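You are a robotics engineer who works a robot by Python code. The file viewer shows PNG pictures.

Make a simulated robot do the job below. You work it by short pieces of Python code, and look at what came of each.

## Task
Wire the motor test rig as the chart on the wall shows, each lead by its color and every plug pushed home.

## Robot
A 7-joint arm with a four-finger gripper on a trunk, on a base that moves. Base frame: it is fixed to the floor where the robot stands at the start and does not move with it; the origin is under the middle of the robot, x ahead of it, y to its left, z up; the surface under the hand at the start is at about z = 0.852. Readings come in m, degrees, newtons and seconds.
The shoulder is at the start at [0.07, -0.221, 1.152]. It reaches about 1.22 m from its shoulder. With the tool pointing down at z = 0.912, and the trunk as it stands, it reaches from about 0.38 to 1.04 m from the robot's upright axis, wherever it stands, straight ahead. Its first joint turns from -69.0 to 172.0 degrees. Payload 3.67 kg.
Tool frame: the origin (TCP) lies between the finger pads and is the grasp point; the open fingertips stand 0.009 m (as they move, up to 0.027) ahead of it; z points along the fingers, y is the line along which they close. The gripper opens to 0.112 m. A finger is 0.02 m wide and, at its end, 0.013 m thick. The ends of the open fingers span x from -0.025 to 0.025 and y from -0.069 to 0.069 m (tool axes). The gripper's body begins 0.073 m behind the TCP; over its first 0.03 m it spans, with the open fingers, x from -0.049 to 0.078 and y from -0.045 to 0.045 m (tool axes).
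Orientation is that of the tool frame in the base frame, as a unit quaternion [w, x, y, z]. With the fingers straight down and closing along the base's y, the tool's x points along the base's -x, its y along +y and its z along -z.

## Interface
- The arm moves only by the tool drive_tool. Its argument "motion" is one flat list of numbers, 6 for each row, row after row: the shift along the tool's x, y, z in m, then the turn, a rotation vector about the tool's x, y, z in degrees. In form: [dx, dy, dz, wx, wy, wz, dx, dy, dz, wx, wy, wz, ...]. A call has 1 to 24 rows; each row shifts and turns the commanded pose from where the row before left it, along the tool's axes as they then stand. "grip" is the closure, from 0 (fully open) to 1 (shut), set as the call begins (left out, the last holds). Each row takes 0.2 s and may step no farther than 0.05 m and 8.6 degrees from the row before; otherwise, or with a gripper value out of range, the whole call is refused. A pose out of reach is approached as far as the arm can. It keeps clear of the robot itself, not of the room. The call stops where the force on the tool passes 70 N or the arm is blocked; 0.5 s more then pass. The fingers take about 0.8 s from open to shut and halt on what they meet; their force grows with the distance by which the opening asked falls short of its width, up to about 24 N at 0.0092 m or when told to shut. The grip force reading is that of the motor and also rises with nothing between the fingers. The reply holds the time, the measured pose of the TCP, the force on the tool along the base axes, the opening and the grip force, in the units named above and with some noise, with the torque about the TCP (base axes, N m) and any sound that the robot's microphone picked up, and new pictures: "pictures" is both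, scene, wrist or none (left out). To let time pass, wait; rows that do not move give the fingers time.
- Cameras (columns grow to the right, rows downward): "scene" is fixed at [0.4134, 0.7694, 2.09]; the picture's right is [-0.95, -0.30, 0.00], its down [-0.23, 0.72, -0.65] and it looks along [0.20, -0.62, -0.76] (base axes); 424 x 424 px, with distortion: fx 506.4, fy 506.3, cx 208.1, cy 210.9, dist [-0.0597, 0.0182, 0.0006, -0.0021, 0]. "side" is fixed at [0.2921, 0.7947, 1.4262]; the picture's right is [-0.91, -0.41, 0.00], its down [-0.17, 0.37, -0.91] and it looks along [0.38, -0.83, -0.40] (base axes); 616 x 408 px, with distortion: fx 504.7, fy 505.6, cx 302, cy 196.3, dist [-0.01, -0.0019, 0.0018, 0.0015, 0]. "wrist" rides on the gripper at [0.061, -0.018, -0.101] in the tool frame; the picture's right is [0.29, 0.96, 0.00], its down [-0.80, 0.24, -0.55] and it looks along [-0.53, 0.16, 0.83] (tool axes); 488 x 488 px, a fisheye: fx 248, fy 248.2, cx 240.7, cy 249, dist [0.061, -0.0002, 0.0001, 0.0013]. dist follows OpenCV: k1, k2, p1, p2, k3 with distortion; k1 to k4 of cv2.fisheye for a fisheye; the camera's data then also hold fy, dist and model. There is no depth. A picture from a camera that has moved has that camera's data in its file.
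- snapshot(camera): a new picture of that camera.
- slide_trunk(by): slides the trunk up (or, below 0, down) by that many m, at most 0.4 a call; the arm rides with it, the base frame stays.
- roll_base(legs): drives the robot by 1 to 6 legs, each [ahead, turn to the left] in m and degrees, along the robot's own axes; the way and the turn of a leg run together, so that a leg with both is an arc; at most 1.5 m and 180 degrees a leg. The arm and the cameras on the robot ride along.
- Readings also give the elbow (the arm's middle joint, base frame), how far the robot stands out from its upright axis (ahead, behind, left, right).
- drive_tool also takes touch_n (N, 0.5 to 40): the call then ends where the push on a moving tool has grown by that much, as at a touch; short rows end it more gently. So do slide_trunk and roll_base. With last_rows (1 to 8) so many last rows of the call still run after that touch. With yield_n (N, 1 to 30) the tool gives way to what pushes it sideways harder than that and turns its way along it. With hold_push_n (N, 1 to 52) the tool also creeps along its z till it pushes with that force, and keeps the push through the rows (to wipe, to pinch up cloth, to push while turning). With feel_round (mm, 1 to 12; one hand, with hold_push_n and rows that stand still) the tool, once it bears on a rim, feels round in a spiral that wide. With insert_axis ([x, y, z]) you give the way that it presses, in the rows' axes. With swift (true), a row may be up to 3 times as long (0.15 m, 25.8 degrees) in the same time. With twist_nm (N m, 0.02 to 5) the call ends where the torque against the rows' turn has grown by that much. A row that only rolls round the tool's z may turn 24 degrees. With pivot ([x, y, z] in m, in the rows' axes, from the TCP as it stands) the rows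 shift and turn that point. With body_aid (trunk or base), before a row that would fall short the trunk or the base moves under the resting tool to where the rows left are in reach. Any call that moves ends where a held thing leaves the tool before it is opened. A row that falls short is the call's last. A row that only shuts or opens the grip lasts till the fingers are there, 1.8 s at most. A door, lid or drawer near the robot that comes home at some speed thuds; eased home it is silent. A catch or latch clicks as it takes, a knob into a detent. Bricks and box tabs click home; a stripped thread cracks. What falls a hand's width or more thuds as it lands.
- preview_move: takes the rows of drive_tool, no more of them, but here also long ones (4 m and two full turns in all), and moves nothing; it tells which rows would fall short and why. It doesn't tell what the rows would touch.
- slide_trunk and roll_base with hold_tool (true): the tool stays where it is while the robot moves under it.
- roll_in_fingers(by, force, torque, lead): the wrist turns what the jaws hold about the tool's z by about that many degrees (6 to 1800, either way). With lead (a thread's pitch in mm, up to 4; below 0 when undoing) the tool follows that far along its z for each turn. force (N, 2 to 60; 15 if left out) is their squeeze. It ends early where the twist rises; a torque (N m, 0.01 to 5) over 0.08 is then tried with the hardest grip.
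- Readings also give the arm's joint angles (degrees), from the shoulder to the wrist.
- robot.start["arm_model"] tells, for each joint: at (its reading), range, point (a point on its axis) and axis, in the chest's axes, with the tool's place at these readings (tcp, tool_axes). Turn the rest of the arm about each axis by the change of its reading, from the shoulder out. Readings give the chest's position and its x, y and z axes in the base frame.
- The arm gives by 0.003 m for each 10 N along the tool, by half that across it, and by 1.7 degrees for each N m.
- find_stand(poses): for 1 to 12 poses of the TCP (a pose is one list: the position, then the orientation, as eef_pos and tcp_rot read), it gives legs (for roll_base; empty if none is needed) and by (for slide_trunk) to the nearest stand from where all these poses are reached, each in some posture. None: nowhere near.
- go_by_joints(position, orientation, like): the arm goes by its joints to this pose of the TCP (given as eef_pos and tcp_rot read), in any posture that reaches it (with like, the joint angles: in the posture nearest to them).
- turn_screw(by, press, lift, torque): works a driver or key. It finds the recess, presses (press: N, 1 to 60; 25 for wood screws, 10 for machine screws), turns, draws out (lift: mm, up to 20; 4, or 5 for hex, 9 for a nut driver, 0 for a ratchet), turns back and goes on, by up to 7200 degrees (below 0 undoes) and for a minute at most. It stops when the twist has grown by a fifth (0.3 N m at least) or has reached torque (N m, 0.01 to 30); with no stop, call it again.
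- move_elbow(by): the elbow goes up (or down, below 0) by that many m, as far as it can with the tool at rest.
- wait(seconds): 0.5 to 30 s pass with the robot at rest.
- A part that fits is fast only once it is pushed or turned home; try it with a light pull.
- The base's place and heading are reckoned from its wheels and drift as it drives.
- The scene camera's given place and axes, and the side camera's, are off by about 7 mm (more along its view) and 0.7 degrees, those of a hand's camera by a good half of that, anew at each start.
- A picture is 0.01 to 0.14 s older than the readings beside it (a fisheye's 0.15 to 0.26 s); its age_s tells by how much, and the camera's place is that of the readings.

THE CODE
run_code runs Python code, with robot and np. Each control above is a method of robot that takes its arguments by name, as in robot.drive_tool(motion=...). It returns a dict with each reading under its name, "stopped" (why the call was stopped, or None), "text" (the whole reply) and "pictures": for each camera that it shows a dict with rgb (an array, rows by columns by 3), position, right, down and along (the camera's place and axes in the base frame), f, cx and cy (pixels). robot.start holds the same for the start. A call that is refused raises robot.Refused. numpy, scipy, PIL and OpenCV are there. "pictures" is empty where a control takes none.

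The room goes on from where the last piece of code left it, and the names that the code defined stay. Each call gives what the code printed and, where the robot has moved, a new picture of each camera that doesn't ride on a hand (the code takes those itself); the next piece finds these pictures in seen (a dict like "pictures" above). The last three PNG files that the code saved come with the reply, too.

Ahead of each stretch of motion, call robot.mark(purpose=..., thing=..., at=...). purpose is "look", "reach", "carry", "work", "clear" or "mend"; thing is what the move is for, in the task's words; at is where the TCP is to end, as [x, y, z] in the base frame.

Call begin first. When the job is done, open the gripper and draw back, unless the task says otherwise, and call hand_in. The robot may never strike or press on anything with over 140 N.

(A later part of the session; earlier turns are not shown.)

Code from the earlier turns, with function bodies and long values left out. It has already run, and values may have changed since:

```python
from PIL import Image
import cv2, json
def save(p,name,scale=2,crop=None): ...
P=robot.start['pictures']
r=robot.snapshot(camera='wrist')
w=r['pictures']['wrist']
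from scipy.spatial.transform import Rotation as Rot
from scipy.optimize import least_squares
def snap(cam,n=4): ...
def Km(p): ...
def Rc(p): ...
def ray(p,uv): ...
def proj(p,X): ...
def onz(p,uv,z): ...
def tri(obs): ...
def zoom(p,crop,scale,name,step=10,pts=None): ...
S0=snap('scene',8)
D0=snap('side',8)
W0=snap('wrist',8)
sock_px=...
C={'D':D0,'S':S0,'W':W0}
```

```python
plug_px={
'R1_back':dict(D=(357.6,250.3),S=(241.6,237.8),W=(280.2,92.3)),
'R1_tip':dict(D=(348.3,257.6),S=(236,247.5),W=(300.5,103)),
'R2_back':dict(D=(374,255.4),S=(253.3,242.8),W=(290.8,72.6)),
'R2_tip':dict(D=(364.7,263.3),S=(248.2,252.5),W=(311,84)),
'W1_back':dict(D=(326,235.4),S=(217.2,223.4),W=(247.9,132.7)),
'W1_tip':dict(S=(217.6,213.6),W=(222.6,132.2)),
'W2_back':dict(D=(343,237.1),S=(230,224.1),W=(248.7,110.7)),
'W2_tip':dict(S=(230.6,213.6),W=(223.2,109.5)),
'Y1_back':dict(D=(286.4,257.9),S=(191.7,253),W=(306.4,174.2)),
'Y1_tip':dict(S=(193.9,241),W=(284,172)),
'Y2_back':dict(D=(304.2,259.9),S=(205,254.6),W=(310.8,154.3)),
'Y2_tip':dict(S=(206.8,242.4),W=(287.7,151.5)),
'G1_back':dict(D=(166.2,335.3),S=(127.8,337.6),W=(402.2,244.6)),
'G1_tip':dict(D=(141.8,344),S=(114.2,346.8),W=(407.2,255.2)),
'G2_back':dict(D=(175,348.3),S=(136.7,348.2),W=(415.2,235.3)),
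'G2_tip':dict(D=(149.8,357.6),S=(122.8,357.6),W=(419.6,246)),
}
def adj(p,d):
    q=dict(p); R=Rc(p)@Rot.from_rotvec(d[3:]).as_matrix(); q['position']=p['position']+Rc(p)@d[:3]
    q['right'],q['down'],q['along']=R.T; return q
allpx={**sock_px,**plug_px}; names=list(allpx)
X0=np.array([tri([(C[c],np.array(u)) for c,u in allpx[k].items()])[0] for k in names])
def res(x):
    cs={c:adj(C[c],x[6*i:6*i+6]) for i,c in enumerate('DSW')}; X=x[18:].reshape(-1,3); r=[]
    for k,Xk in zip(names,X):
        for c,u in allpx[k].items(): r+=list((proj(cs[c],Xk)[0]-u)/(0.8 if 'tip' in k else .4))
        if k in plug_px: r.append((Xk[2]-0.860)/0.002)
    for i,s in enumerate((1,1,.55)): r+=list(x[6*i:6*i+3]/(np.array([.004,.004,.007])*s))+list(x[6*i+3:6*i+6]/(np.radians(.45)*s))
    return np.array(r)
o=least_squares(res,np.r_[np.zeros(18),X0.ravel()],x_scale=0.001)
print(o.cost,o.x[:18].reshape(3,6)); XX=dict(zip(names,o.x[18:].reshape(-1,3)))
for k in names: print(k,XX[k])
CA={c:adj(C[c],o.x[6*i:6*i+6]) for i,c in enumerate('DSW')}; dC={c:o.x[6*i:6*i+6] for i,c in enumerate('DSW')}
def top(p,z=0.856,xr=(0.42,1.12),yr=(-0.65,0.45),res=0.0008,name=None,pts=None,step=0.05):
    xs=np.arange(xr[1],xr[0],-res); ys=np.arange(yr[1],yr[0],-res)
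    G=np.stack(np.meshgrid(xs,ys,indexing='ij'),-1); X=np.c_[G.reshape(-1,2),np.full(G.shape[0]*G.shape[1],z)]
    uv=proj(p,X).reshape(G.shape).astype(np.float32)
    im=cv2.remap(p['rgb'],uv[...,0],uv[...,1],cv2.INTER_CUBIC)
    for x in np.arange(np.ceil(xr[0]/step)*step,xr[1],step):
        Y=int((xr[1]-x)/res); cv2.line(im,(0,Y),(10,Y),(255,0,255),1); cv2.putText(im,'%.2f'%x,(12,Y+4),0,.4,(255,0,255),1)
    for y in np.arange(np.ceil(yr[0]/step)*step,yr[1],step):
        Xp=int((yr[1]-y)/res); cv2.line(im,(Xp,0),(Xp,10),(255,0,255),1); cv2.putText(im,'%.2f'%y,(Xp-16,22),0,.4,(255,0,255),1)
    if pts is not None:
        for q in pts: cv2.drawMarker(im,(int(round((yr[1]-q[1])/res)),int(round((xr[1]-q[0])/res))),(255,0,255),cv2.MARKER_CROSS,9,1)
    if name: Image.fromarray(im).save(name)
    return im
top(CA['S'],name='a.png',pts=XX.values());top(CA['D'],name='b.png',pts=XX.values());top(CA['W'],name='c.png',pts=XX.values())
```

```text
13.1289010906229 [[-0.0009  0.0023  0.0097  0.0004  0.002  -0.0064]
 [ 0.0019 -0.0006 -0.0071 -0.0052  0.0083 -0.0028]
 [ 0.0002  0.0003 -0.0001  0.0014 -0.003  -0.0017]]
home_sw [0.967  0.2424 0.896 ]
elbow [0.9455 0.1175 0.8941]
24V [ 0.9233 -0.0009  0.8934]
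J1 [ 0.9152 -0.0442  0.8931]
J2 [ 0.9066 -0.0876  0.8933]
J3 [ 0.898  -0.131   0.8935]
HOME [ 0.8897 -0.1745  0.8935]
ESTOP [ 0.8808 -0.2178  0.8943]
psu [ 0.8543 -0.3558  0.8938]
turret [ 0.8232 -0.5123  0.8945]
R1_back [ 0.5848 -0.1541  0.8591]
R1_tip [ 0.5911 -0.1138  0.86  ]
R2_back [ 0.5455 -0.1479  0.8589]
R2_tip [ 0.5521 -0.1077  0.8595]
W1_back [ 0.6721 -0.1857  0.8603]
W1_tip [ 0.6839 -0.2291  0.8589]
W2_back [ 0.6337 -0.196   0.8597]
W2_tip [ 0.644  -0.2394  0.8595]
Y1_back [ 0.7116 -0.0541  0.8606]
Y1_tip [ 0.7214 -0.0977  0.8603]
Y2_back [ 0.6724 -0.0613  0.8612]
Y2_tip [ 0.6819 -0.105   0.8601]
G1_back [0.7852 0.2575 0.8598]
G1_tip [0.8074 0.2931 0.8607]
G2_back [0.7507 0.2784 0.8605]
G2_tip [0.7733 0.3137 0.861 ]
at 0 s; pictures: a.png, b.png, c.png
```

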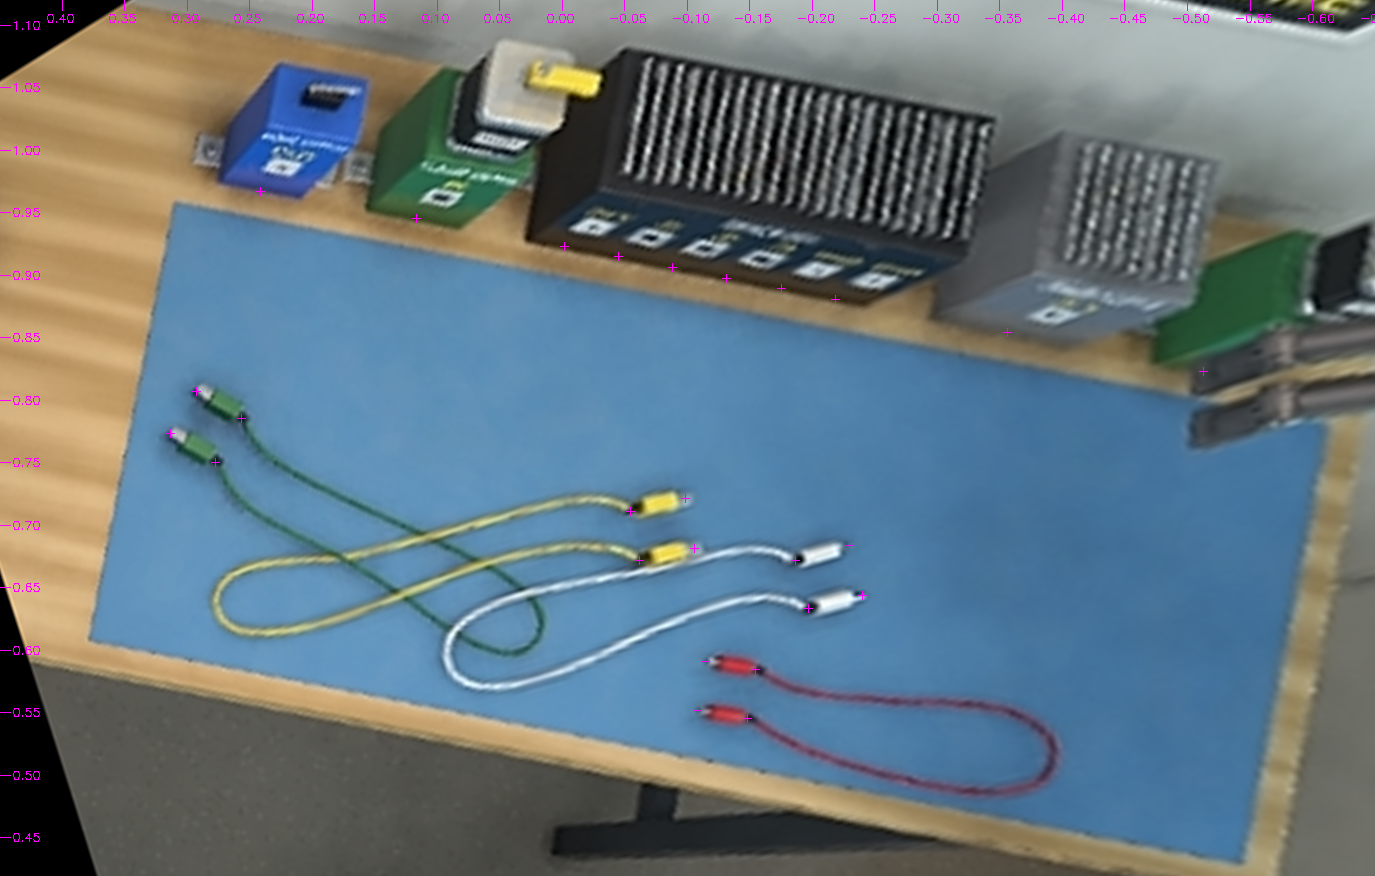

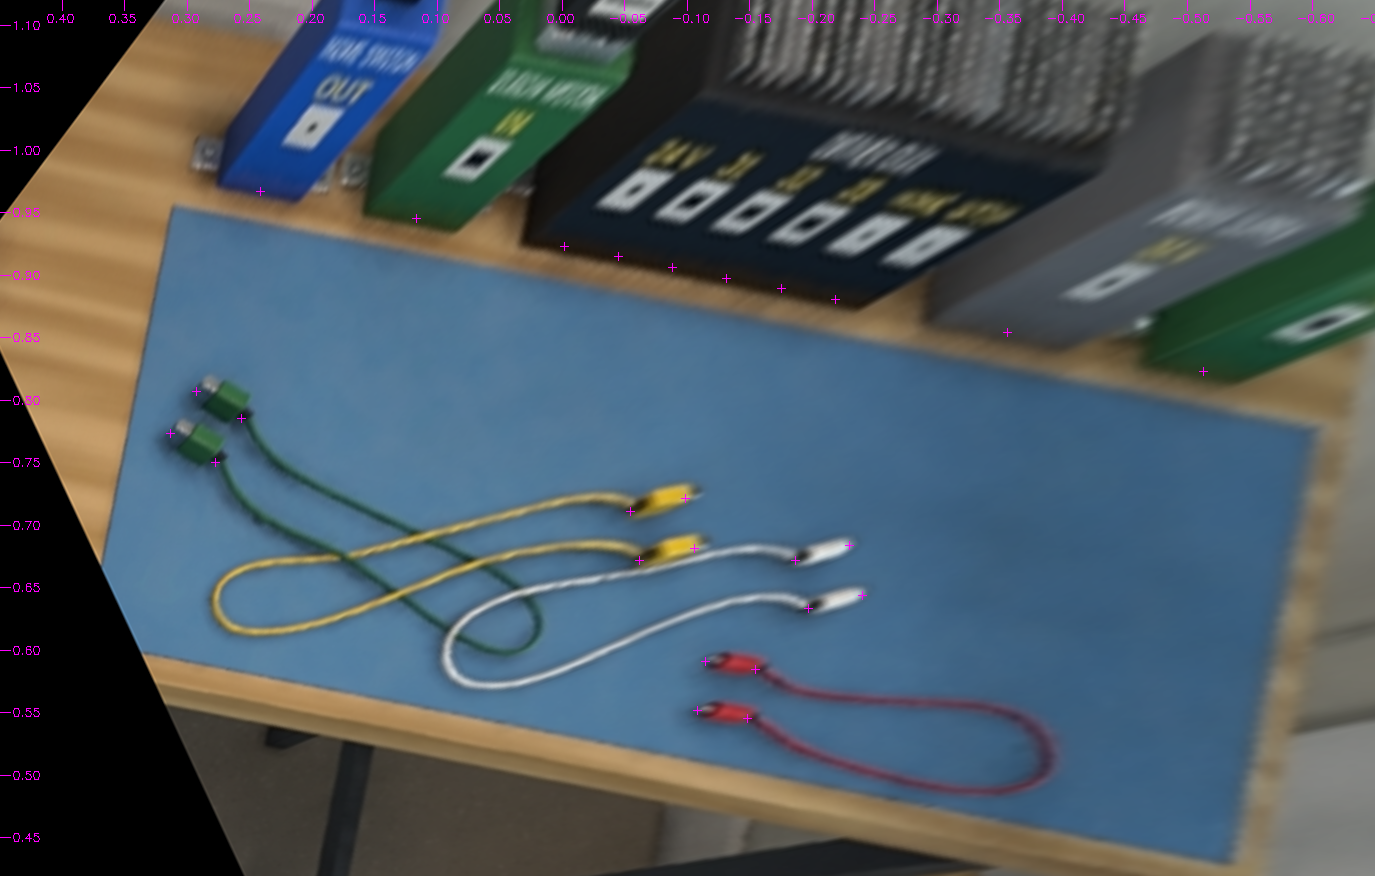

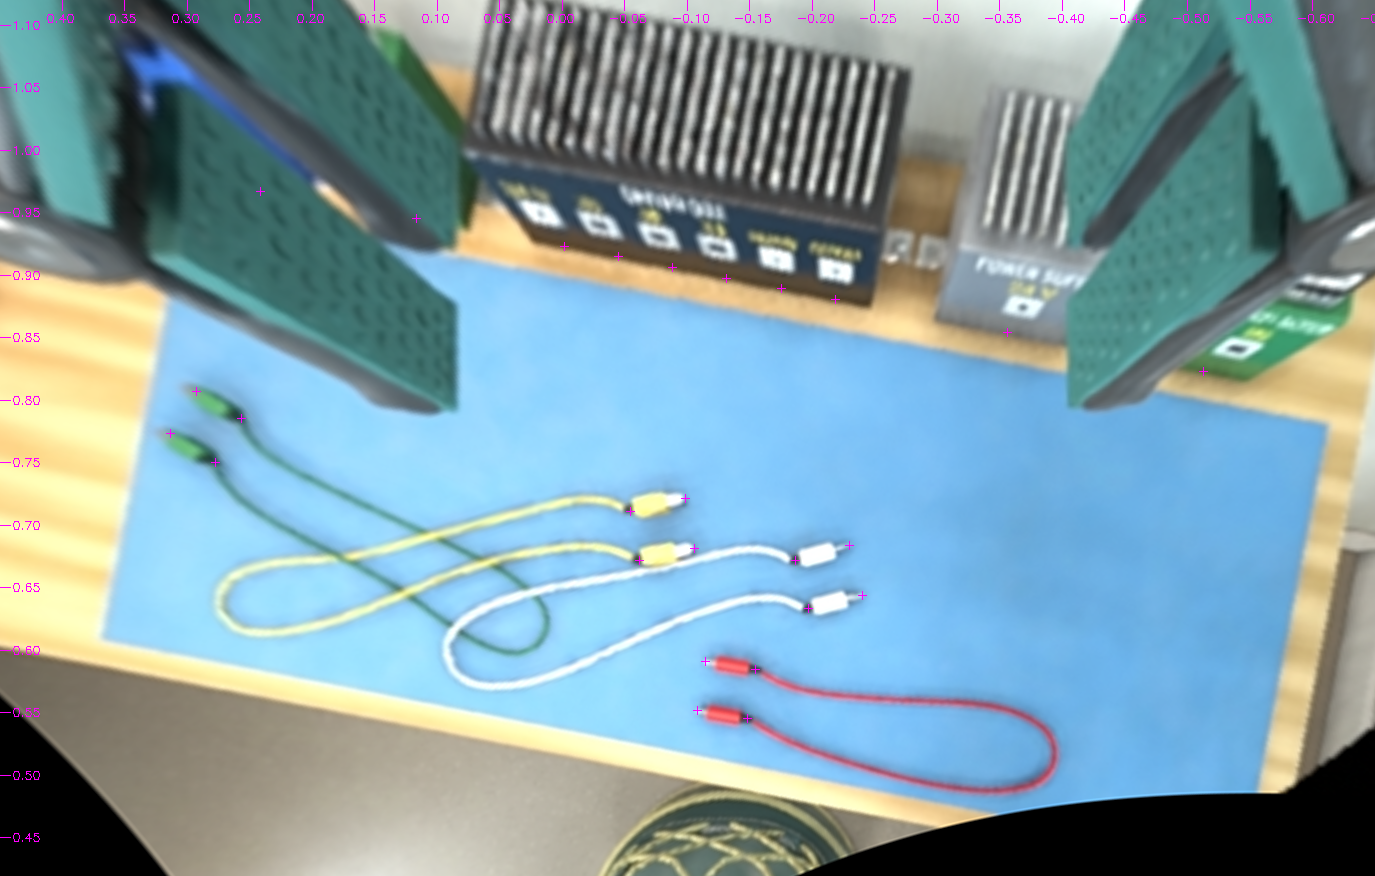

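```python
U=np.array([np.cos(np.radians(-11.05)),np.sin(np.radians(-11.05)),0]); V=np.array([-U[1],U[0],0]); Z=np.array([0,0,1.])
for k in sock_px: print(k,round(XX[k]@U,4),round(XX[k]@V,4),XX[k][2].round(4))
for nm,d,s in [('elbow ptr tip',(143,195.5),(84.5,233)),('shaft',(125.5,199),(74.5,242)),('motor top FL',(124.5,215),(80,257)),('elbow box FL top',(124,242),(81.5,271)),('elbow box FL bot',(131,283.7),(87,290)),('driver FL top',(176.5,219),(110,239)),('driver FL bot',(180.5,257),(114.5,257)),('home FL top',(66.5,270),(52,308.5)),('home FL bot',(76.5,314),(59.5,324))]:
    X,e=tri([(CA['D'],np.array(d)),(CA['S'],np.array(s))]); print(nm,round(X@U,4),round(X@V,4),X[2].round(4),e)
def Rtool(head,tilt=0.):
    f=np.array([np.cos(np.radians(head)),np.sin(np.radians(head)),0]); t=np.radians(tilt)
    z=f*np.sin(t)-Z*np.cos(t); x=-(f*np.cos(t)+Z*np.sin(t)); return np.stack([x,np.cross(z,x),z],1)
def quat(R): q=Rot.from_matrix(R).as_quat(); return [float(q[3]),float(q[0]),float(q[1]),float(q[2])]
def Rq(q): return Rot.from_quat([q[1],q[2],q[3],q[0]]).as_matrix()
poses=[list(XX[k]-U*.028+Z*.02)+quat(Rtool(-11,0)) for k in('home_sw','elbow','J1','turret','psu')]
poses+=[[.76,.29,.88]+quat(Rtool(57)),[.55,-.14,.88]+quat(Rtool(80)),[.71,-.06,.88]+quat(Rtool(-77))]
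print(robot.find_stand(poses=[[float(a) for a in p] for p in poses])['text'])
zoom(D0,(280,0,390,100),10,'a.png');zoom(S0,(180,30,270,160),9,'b.png');zoom(D0,(130,320,190,370),20,'c.png',step=5)
```

```text
home_sw 0.9026 0.4232 0.896
elbow 0.9054 0.2965 0.8941
24V 0.9064 0.1761 0.8934
J1 0.9067 0.1321 0.8931
J2 0.9066 0.0878 0.8933
J3 0.9064 0.0435 0.8935
HOME 0.9067 -0.0008 0.8935
ESTOP 0.9062 -0.045 0.8943
psu 0.9066 -0.1855 0.8938
turret 0.9061 -0.345 0.8945
elbow ptr tip 0.9419 0.2557 1.0074 [array([-0.5,  0.1]), array([ 0.3, -0.2])]
shaft 0.9423 0.2966 1.0143 [array([-0.5,  0.1]), array([ 0.3, -0.2])]
motor top FL 0.9086 0.3236 1.0005 [array([ 0.6, -0.2]), array([-0.4,  0.2])]
elbow box FL top 0.9086 0.3333 0.9467 [array([ 0.6, -0.2]), array([-0.4,  0.2])]
elbow box FL bot 0.9083 0.3342 0.8521 [array([-0.2,  0.1]), array([ 0.1, -0.1])]
driver FL top 0.9049 0.2059 0.9456 [array([ 0.1, -0. ]), array([-0.1,  0. ])]
driver FL bot 0.9072 0.2032 0.8515 [array([ 0.4, -0.1]), array([-0.2,  0.1])]
home FL top 0.9012 0.4602 0.9501 [array([-1.1,  0.3]), array([ 0.6, -0.4])]
home FL bot 0.9082 0.4555 0.8517 [array([-0.9,  0.3]), array([ 0.5, -0.3])]
legs: [[0.0, 63.4], [0.1677, 0.0], [0.0, -63.4]]
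by: 0.0
at 0 s; pictures: scene, side, a.png, b.png, c.png
```

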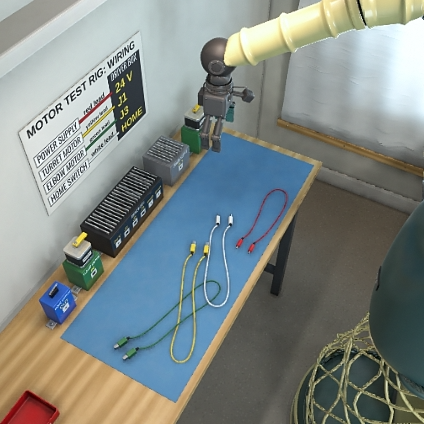

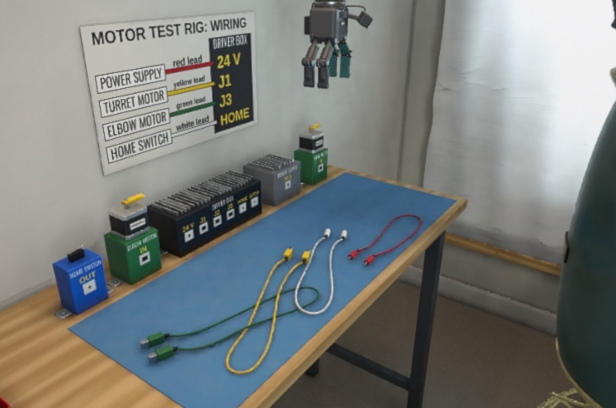

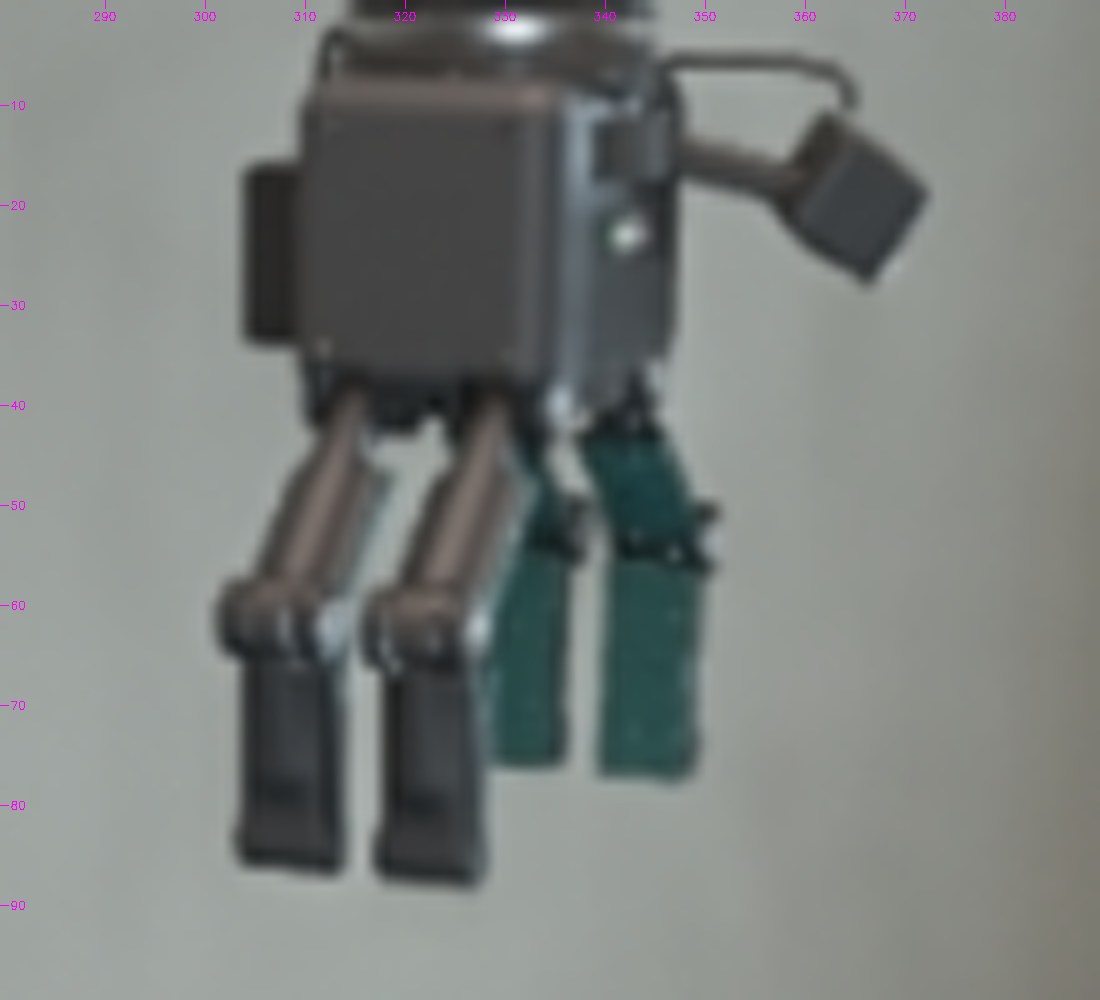

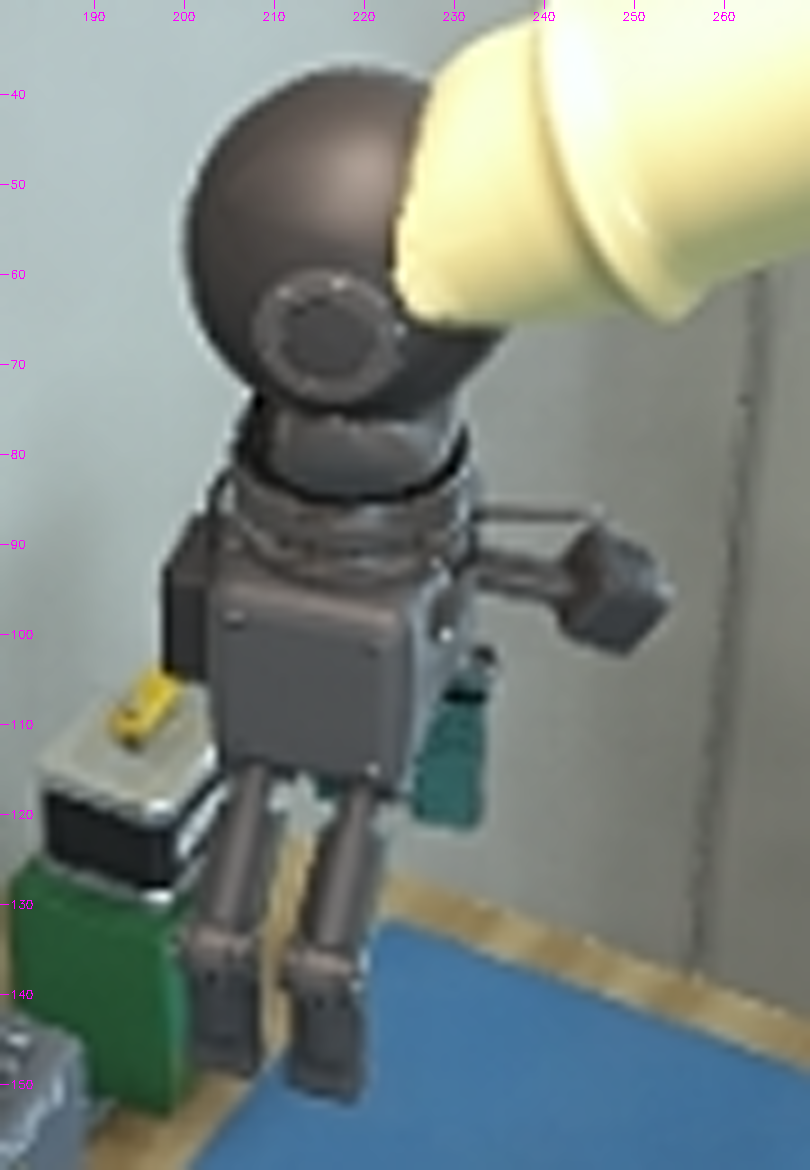

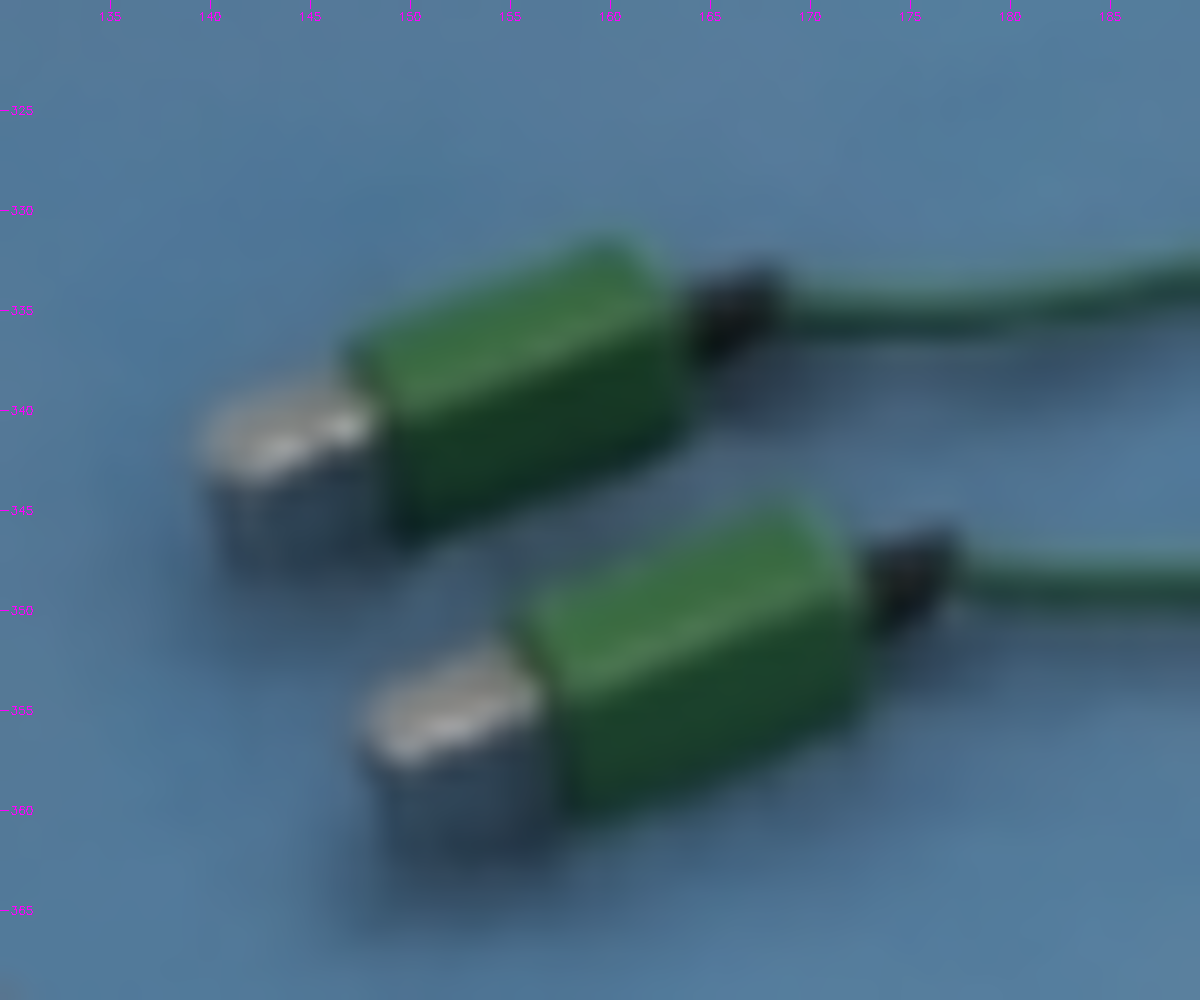

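```python
cmd=dict(p=np.array([0.6799,-0.1949,1.2241]),R=Rq([0,0,1,0]))
def rows_from(p,R,poses):
    out=[]
    for q,S in poses:
        out+=list(R.T@(q-p))+list(np.degrees(Rot.from_matrix(R.T@S).as_rotvec())); p,R=q,S
    return [float(a) for a in out]
def prev(poses):
    return robot.preview_move(motion=rows_from(cmd['p'],cmd['R'],[(np.array(q,float),S) for q,S in poses]))['text']
for k in('home_sw','elbow','24V','J1','turret','psu'):
    for t in(0,8):
        print(k,t,prev([(XX[k]-U*.028+Z*.02,Rtool(-11,t))]))
for q,h in(([.76,.29,.88],57),([.79,.26,.88],57),([.55,-.14,.88],80),([.71,-.06,.88],-77)): print(q,prev([(q,Rtool(h))]))
```

```text
home_sw 0 every row is in reach
home_sw 8 every row is in reach
elbow 0 every row is in reach
elbow 8 every row is in reach
24V 0 every row is in reach
24V 8 every row is in reach
J1 0 every row is in reach
J1 8 every row is in reach
turret 0 every row is in reach
turret 8 every row is in reach
psu 0 every row is in reach
psu 8 every row is in reach
[0.76, 0.29, 0.88] every row is in reach
[0.79, 0.26, 0.88] every row is in reach
[0.55, -0.14, 0.88] every row is in reach
[0.71, -0.06, 0.88] every row is in reach
at 0 s; pictures: scene, side
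```

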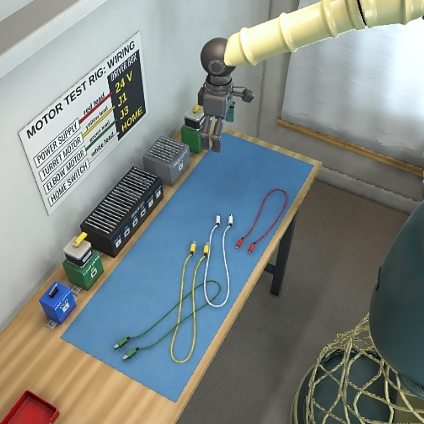

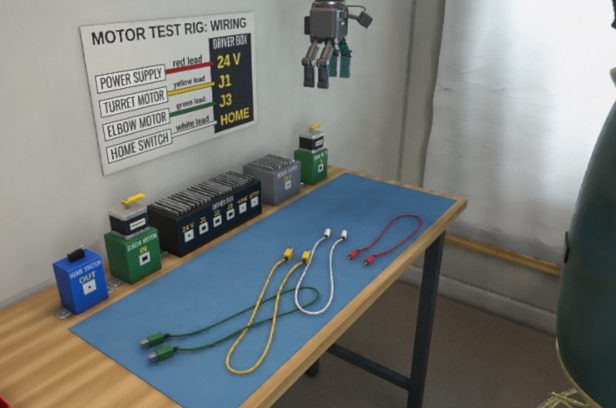

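```python
from scipy.spatial.transform import Slerp
from scipy.interpolate import CubicSpline, PchipInterpolator
LOG=[]
def show(r):
    print('t',r['time_s'],'pos',r['eef_pos'],'F',r['ft_force'],'T',r['wrist_torque'],'gap',r['finger_gap'],'gf',r['grasp_force'],'stop',r['stopped'])
    Rm=Rq(r['tcp_rot']); print('   err mm',np.round((np.array(r['eef_pos'])-cmd['p'])*1000,1),'deg',np.round(np.degrees(Rot.from_matrix(Rm@cmd['R'].T).as_rotvec()),2),'J',r['joint angles'])
    known=('time_s','eef_pos','tcp_rot','ft_force','wrist_torque','finger_gap','grasp_force','joint angles','elbow','trunk travel','robot x','stands out','chest ')
    for l in r['text'].split('\n'):
        if not l.startswith(known): print('   >',l)
def plan(pts,R1,step=0.04,rstep=7.5,rspan=(0,1),nmin=3):
    P=np.array([cmd['p']]+[np.array(q,float) for q in pts]); d=np.r_[0,np.cumsum(np.linalg.norm(np.diff(P,axis=0),axis=1)+1e-9)]
    f=PchipInterpolator(d/d[-1],P) if len(P)>2 else (lambda s:P[0]+np.outer(s,P[1]-P[0]))
    ss=np.linspace(0,1,400); Q=f(ss); L=np.r_[0,np.cumsum(np.linalg.norm(np.diff(Q,axis=0),axis=1)+1e-12)]
    sl=Slerp([0,1],Rot.from_matrix([cmd['R'],R1]))
    for n in range(nmin,100):
        t=np.linspace(0,1,n+1); e=.45*t+.55*(3*t**2-2*t**3)
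        X=f(np.interp(e*L[-1],L,ss)); RR=sl(np.clip((e-rspan[0])/(rspan[1]-rspan[0]),0,1))
        if np.linalg.norm(np.diff(X,axis=0),axis=1).max()<=step and np.degrees((RR[:-1].inv()*RR[1:]).magnitude()).max()<=rstep: break
    return list(zip(X[1:],RR[1:].as_matrix()))
def run(poses,quiet=False,**kw):
    global last
    for i in range(0,len(poses),24):
        ch=poses[i:i+24]; last=r=robot.drive_tool(motion=rows_from(cmd['p'],cmd['R'],ch),**kw)
        cmd['p'],cmd['R']=np.array(ch[-1][0]),ch[-1][1]; LOG.append(r)
        if not quiet or r['stopped']: show(r)
        if r['stopped']:
            cmd['p'],cmd['R']=np.array(r['eef_pos']),Rq(r['tcp_rot']); break
    return r
def mark(p,t,at): robot.mark(purpose=p,thing=t,at=[round(float(a),4) for a in at])
def wsnap(n=6):
    rs=[robot.snapshot(camera='wrist') for _ in range(n)]; ps=[r['pictures']['wrist'] for r in rs]
    ps=ps[1:]
    p=dict(ps[-1]); p['rgb']=np.clip(np.mean([q['rgb'].astype(float) for q in ps],0)+.5,0,255).astype(np.uint8)
    for k in('position','right','down','along'): p[k]=np.mean([q[k] for q in ps],0)
    p['sd']=np.std([q['position'] for q in ps],0); p['keys']=list(rs[-1]); return p
d=XX['Y1_tip']-XX['Y1_back']; h=np.degrees(np.arctan2(d[1],d[0])); f=np.array([np.cos(np.radians(h)),np.sin(np.radians(h)),0])
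face=XX['Y1_tip']-f*0.012; g=face-f*0.030; print(h,g)
mark('reach','yellow lead, first plug',[g[0],g[1],0.881])
r=run(plan([[g[0]-.002,g[1]-.01,1.03],[g[0],g[1],0.935]],Rtool(h),rspan=(0,.9)),grip=0.70)
W1=wsnap(); print(W1['sd'],W1['keys']); save(W1,'a.png',2.5)
```

```text
-77.32380268185413 [ 0.7121 -0.0567  0.8603]
t 3.5 pos [0.711, -0.0572, 0.9359] F [-0.5, -0.6, -0.5] T [-0.01, -0.03, 0.0] gap 0.0339 gf 0.0 stop None
   err mm [-1.1 -0.5  0.9] deg [ 0.    0.   -0.01] J [142.2, -13.8, 7.3, 105.9, 11.0, -35.2, 82.7]
   > joints allow a turn about the tool's z of: [0.0, -310.0]
[0. 0. 0.] ['stopped', 'text', 'taken', 'pictures']
at 4 s; pictures: scene, side, a.png
```

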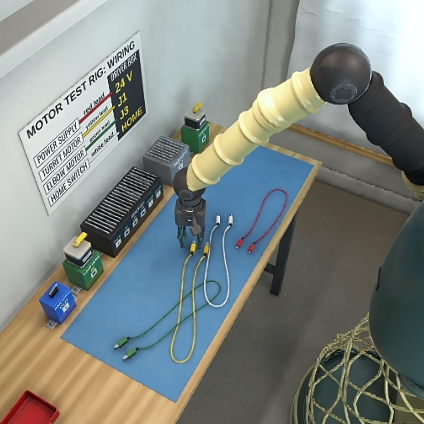

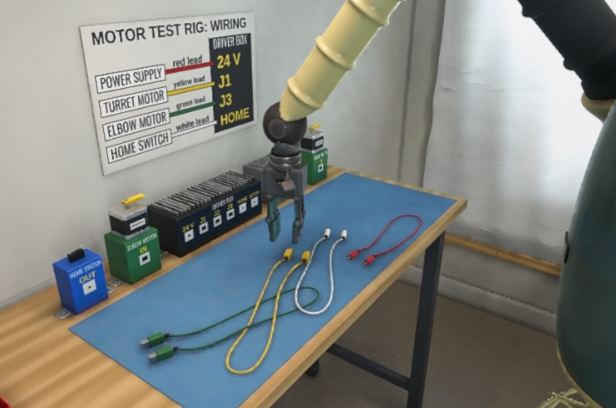

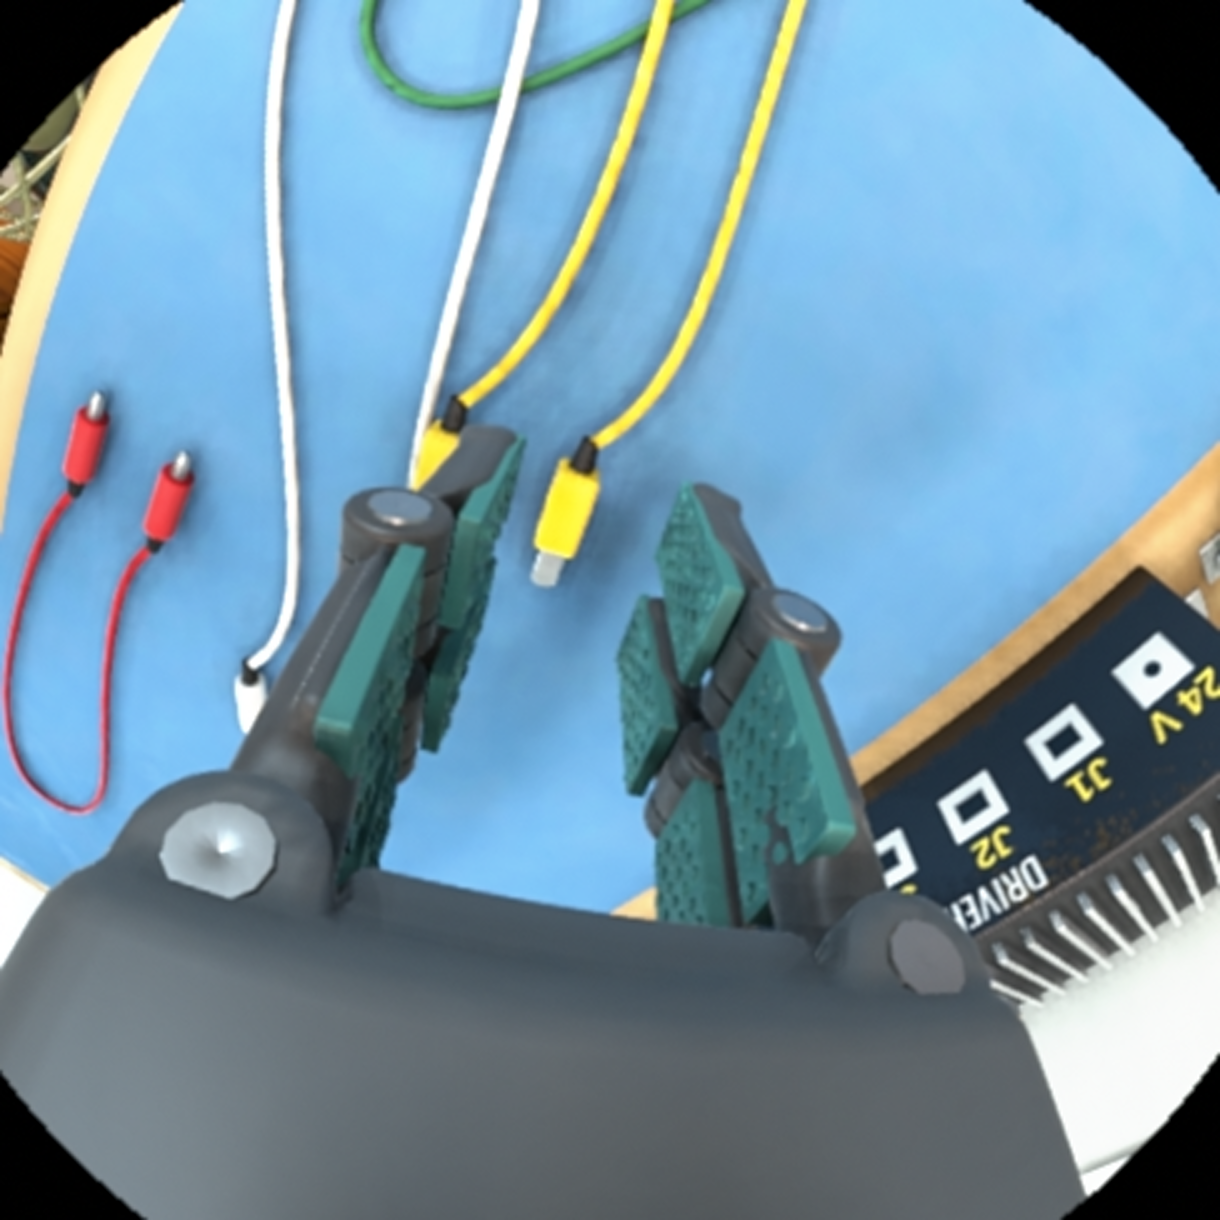

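```python
def plane(p,O,a,b,ar,br,res=0.0001,name=None,step=0.005,pts=None,gain=None):
    # picture of plane O+a*s+b*t ; s to the right, t up
    s=np.arange(ar[0],ar[1],res); t=np.arange(br[1],br[0],-res)
    X=O+s[None,:,None]*a+t[:,None,None]*b
    uv=proj(p,X.reshape(-1,3)).reshape(len(t),len(s),2).astype(np.float32)
    im=cv2.remap(p['rgb'],uv[...,0],uv[...,1],cv2.INTER_CUBIC)
    if step:
        for x in np.arange(np.ceil(ar[0]/step)*step,ar[1],step):
            Xp=int(round((x-ar[0])/res)); cv2.line(im,(Xp,0),(Xp,8),(255,0,255),1); cv2.putText(im,'%d'%round(x*1000),(Xp-8,20),0,.38,(255,0,255),1)
        for y in np.arange(np.ceil(br[0]/step)*step,br[1],step):
            Y=int(round((br[1]-y)/res)); cv2.line(im,(0,Y),(8,Y),(255,0,255),1); cv2.putText(im,'%d'%round(y*1000),(10,Y+4),0,.38,(255,0,255),1)
        cv2.drawMarker(im,(int(round(-ar[0]/res)),int(round(br[1]/res))),(255,0,255),cv2.MARKER_CROSS,12,1)
    if name: Image.fromarray(im).save(name)
    return im
def sv(im,name): Image.fromarray(im).save(name)
W1a=adj(W1,dC['W'])
a=plane(W1a,XX['J1'],-V,Z,(-.065,.065),(-.02,.02)); b=plane(CA['D'],XX['J1'],-V,Z,(-.065,.065),(-.02,.02))
sv(np.vstack([a,b]),'a.png')
zoom(W1,(160,140,300,260),9,'b.png')
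zoom(W1,(350,230,488,370),8,'c.png')
print(W1['position'],last['eef_pos'])
```

```text
[ 0.68   -0.0019  1.0381] [0.711, -0.0572, 0.9359]
at 4 s; pictures: a.png, b.png, c.png
```

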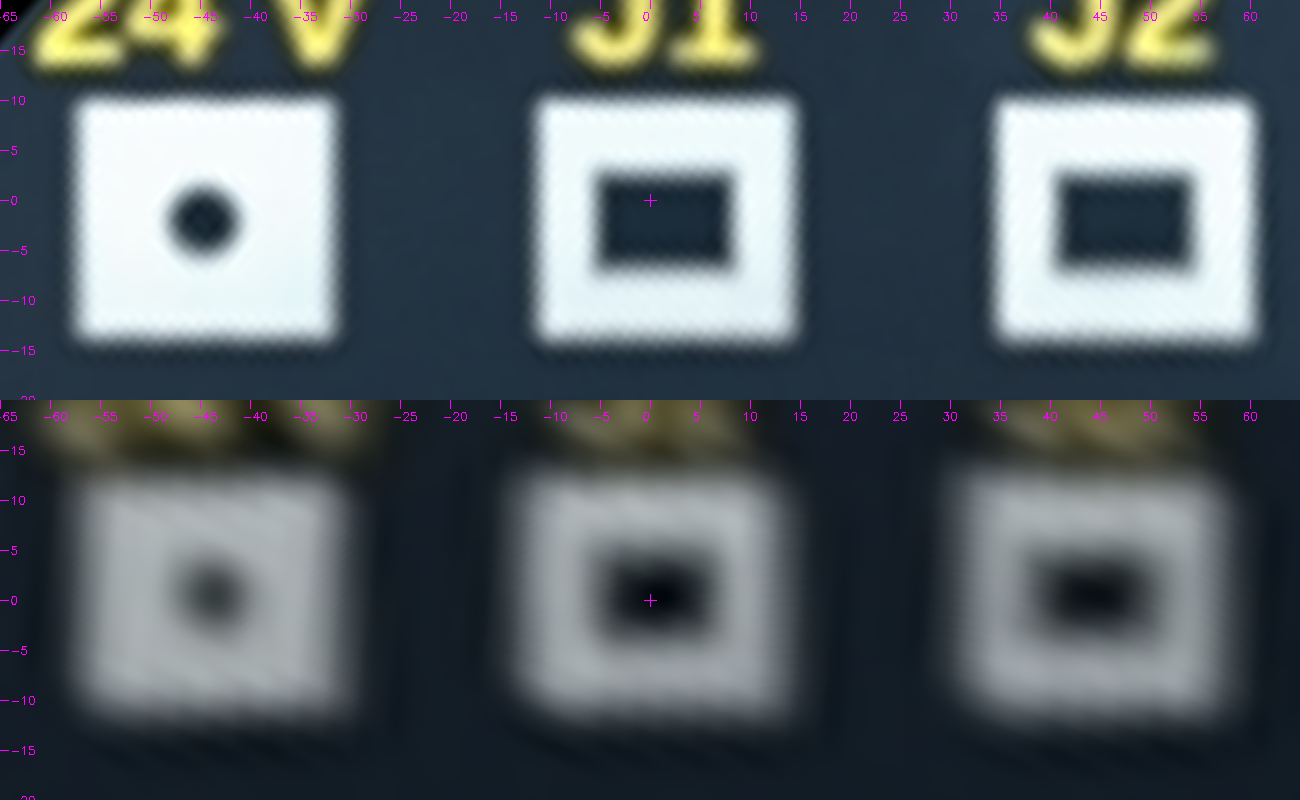

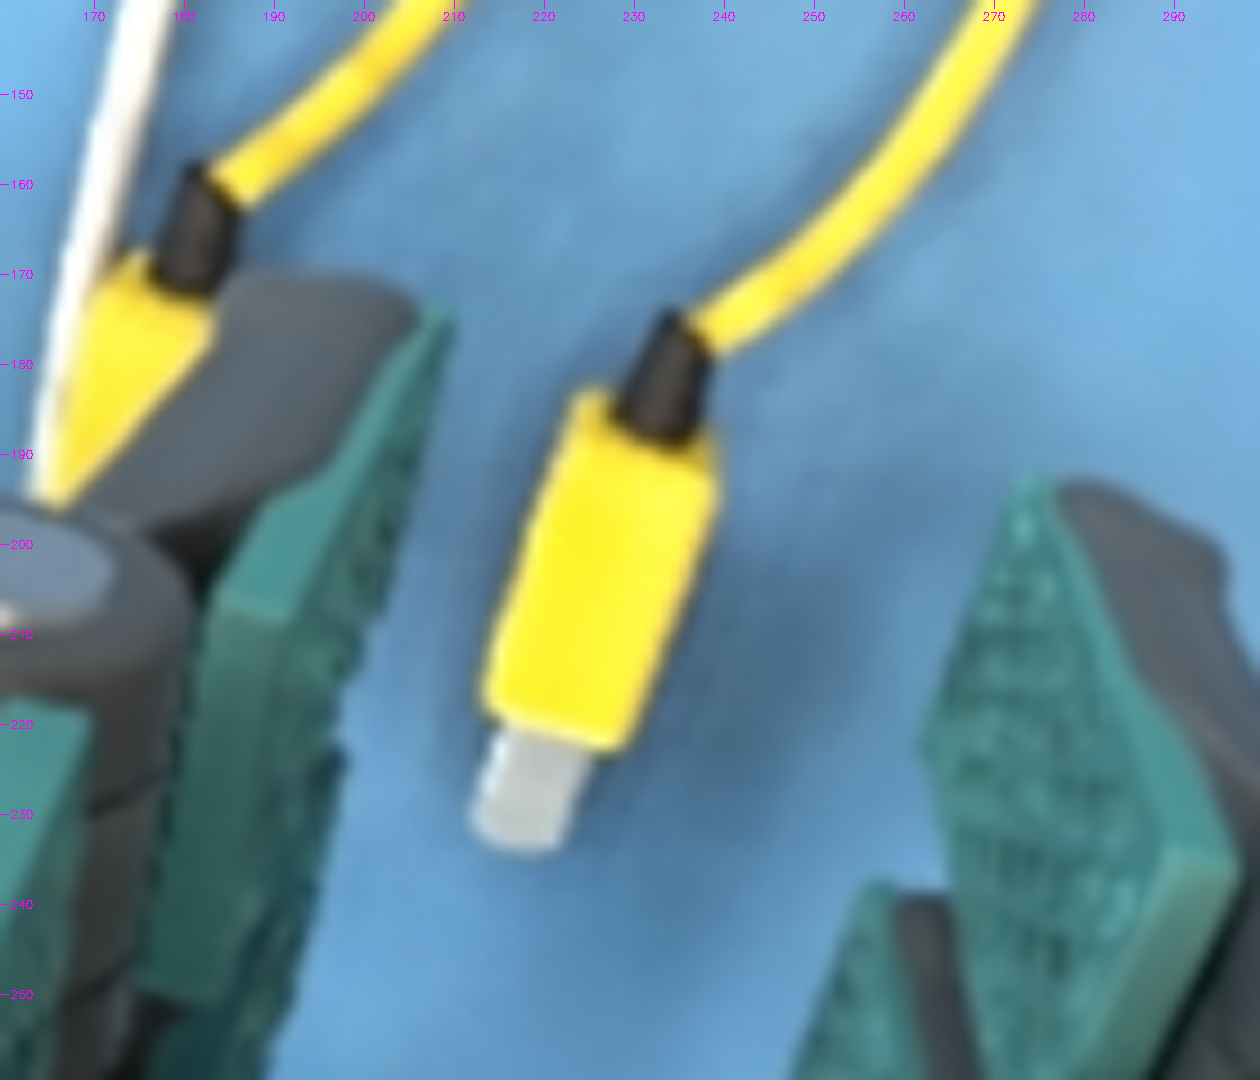

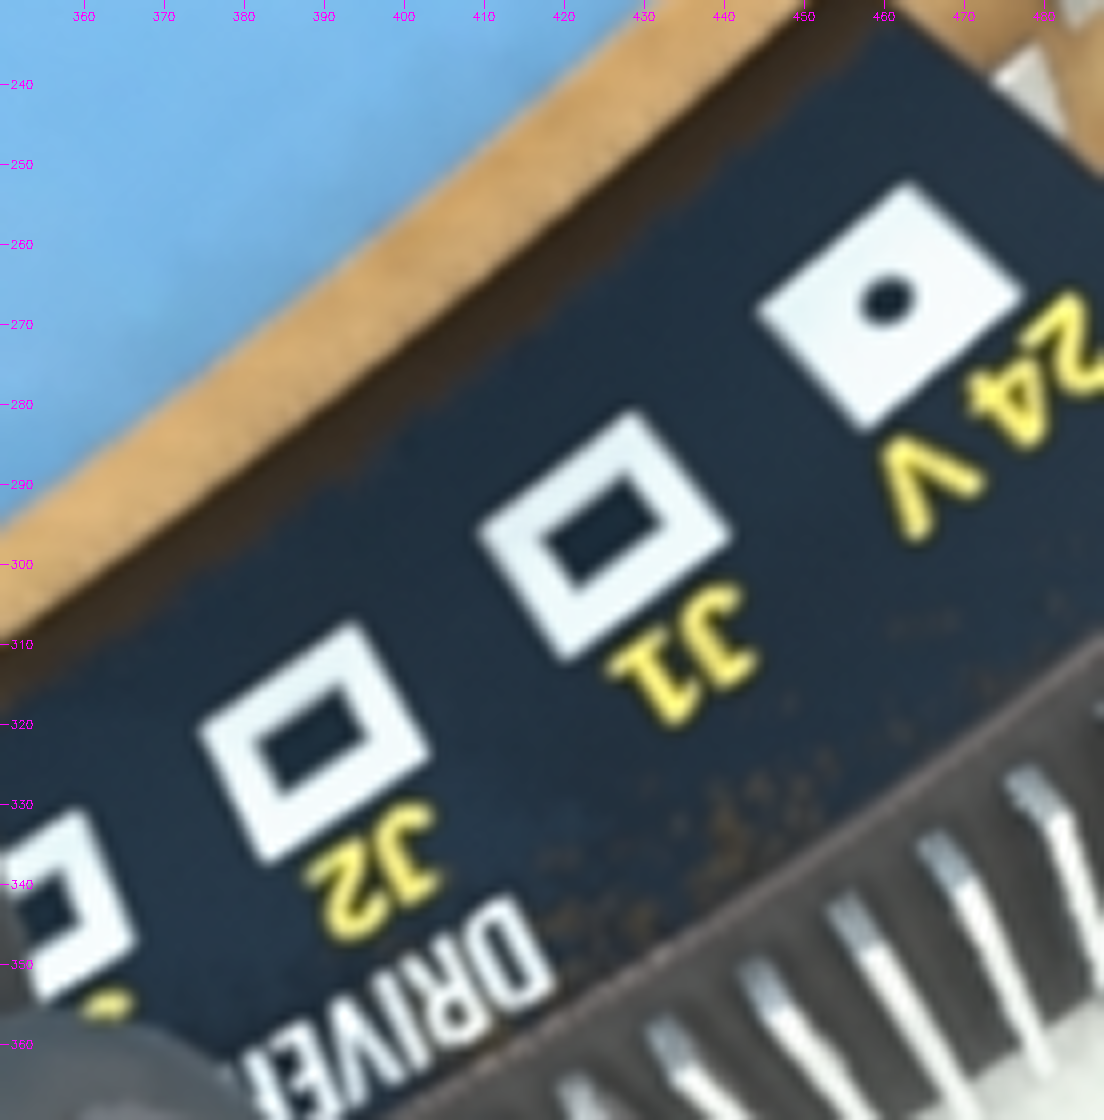

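```python
print(robot.snapshot(camera='wrist')['text'], robot.snapshot(camera='wrist')['taken'])
print(last['text'])
ks=['R1_back','R1_tip','R2_back','R2_tip','W1_back','Y1_back','Y1_tip','Y2_back','24V','J1','J2','J3']
pp=proj(W1a,[XX[k] for k in ks]); print(dict(zip(ks,pp.round(1).tolist())))
zoom(W1,(0,130,260,300),5,'a.png',pts=pp)
D1=snap('side',8);S1=snap('scene',8)
zoom(D1,(255,190,350,275),13,'b.png',step=5)
zoom(W0,(275,140,325,185),22,'c.png',step=5)
```

```text
taken 
time_s: 3.5
eef_pos: [0.711, -0.0572, 0.9359]
tcp_rot: [0.0, 0.625, 0.781, 0.0]
ft_force: [-0.5, -0.6, -0.5]
wrist_torque: [-0.01, -0.03, 0.0]
finger_gap: 0.0339
grasp_force: 0.0
joint angles: [142.2, -13.8, 7.3, 105.9, 11.0, -35.2, 82.7]
elbow: [0.408, -0.0936, 1.5294]
joints allow a turn about the tool's z of: [0.0, -310.0]
trunk travel left (down, up): [-0.6, 0.24]
robot x, y, heading: [-0.0013, -0.0021, 0.1]
stands out: [0.77, 0.28, 0.3, 0.303]
chest position: [-0.0005, 0.0002, 1.152]
chest axes: [[1.0, 0.0, -0.0001], [0.0, 1.0, 0.0], [0.0001, 0.0, 1.0]]
{'R1_back': [69.7, 218.8], 'R1_tip': [81.7, 184.0], 'R2_back': [37.2, 196.6], 'R2_tip': [46.9, 160.2], 'W1_back': [143.3, 281.0], 'Y1_back': [243.6, 185.5], 'Y1_tip': [227.8, 234.7], 'Y2_back': [192.1, 169.6], '24V': [461.3, 268.9], 'J1': [426.8, 296.5], 'J2': [391.8, 322.1], 'J3': [357.6, 344.3]}
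at 4 s; pictures: a.png, b.png, c.png
```

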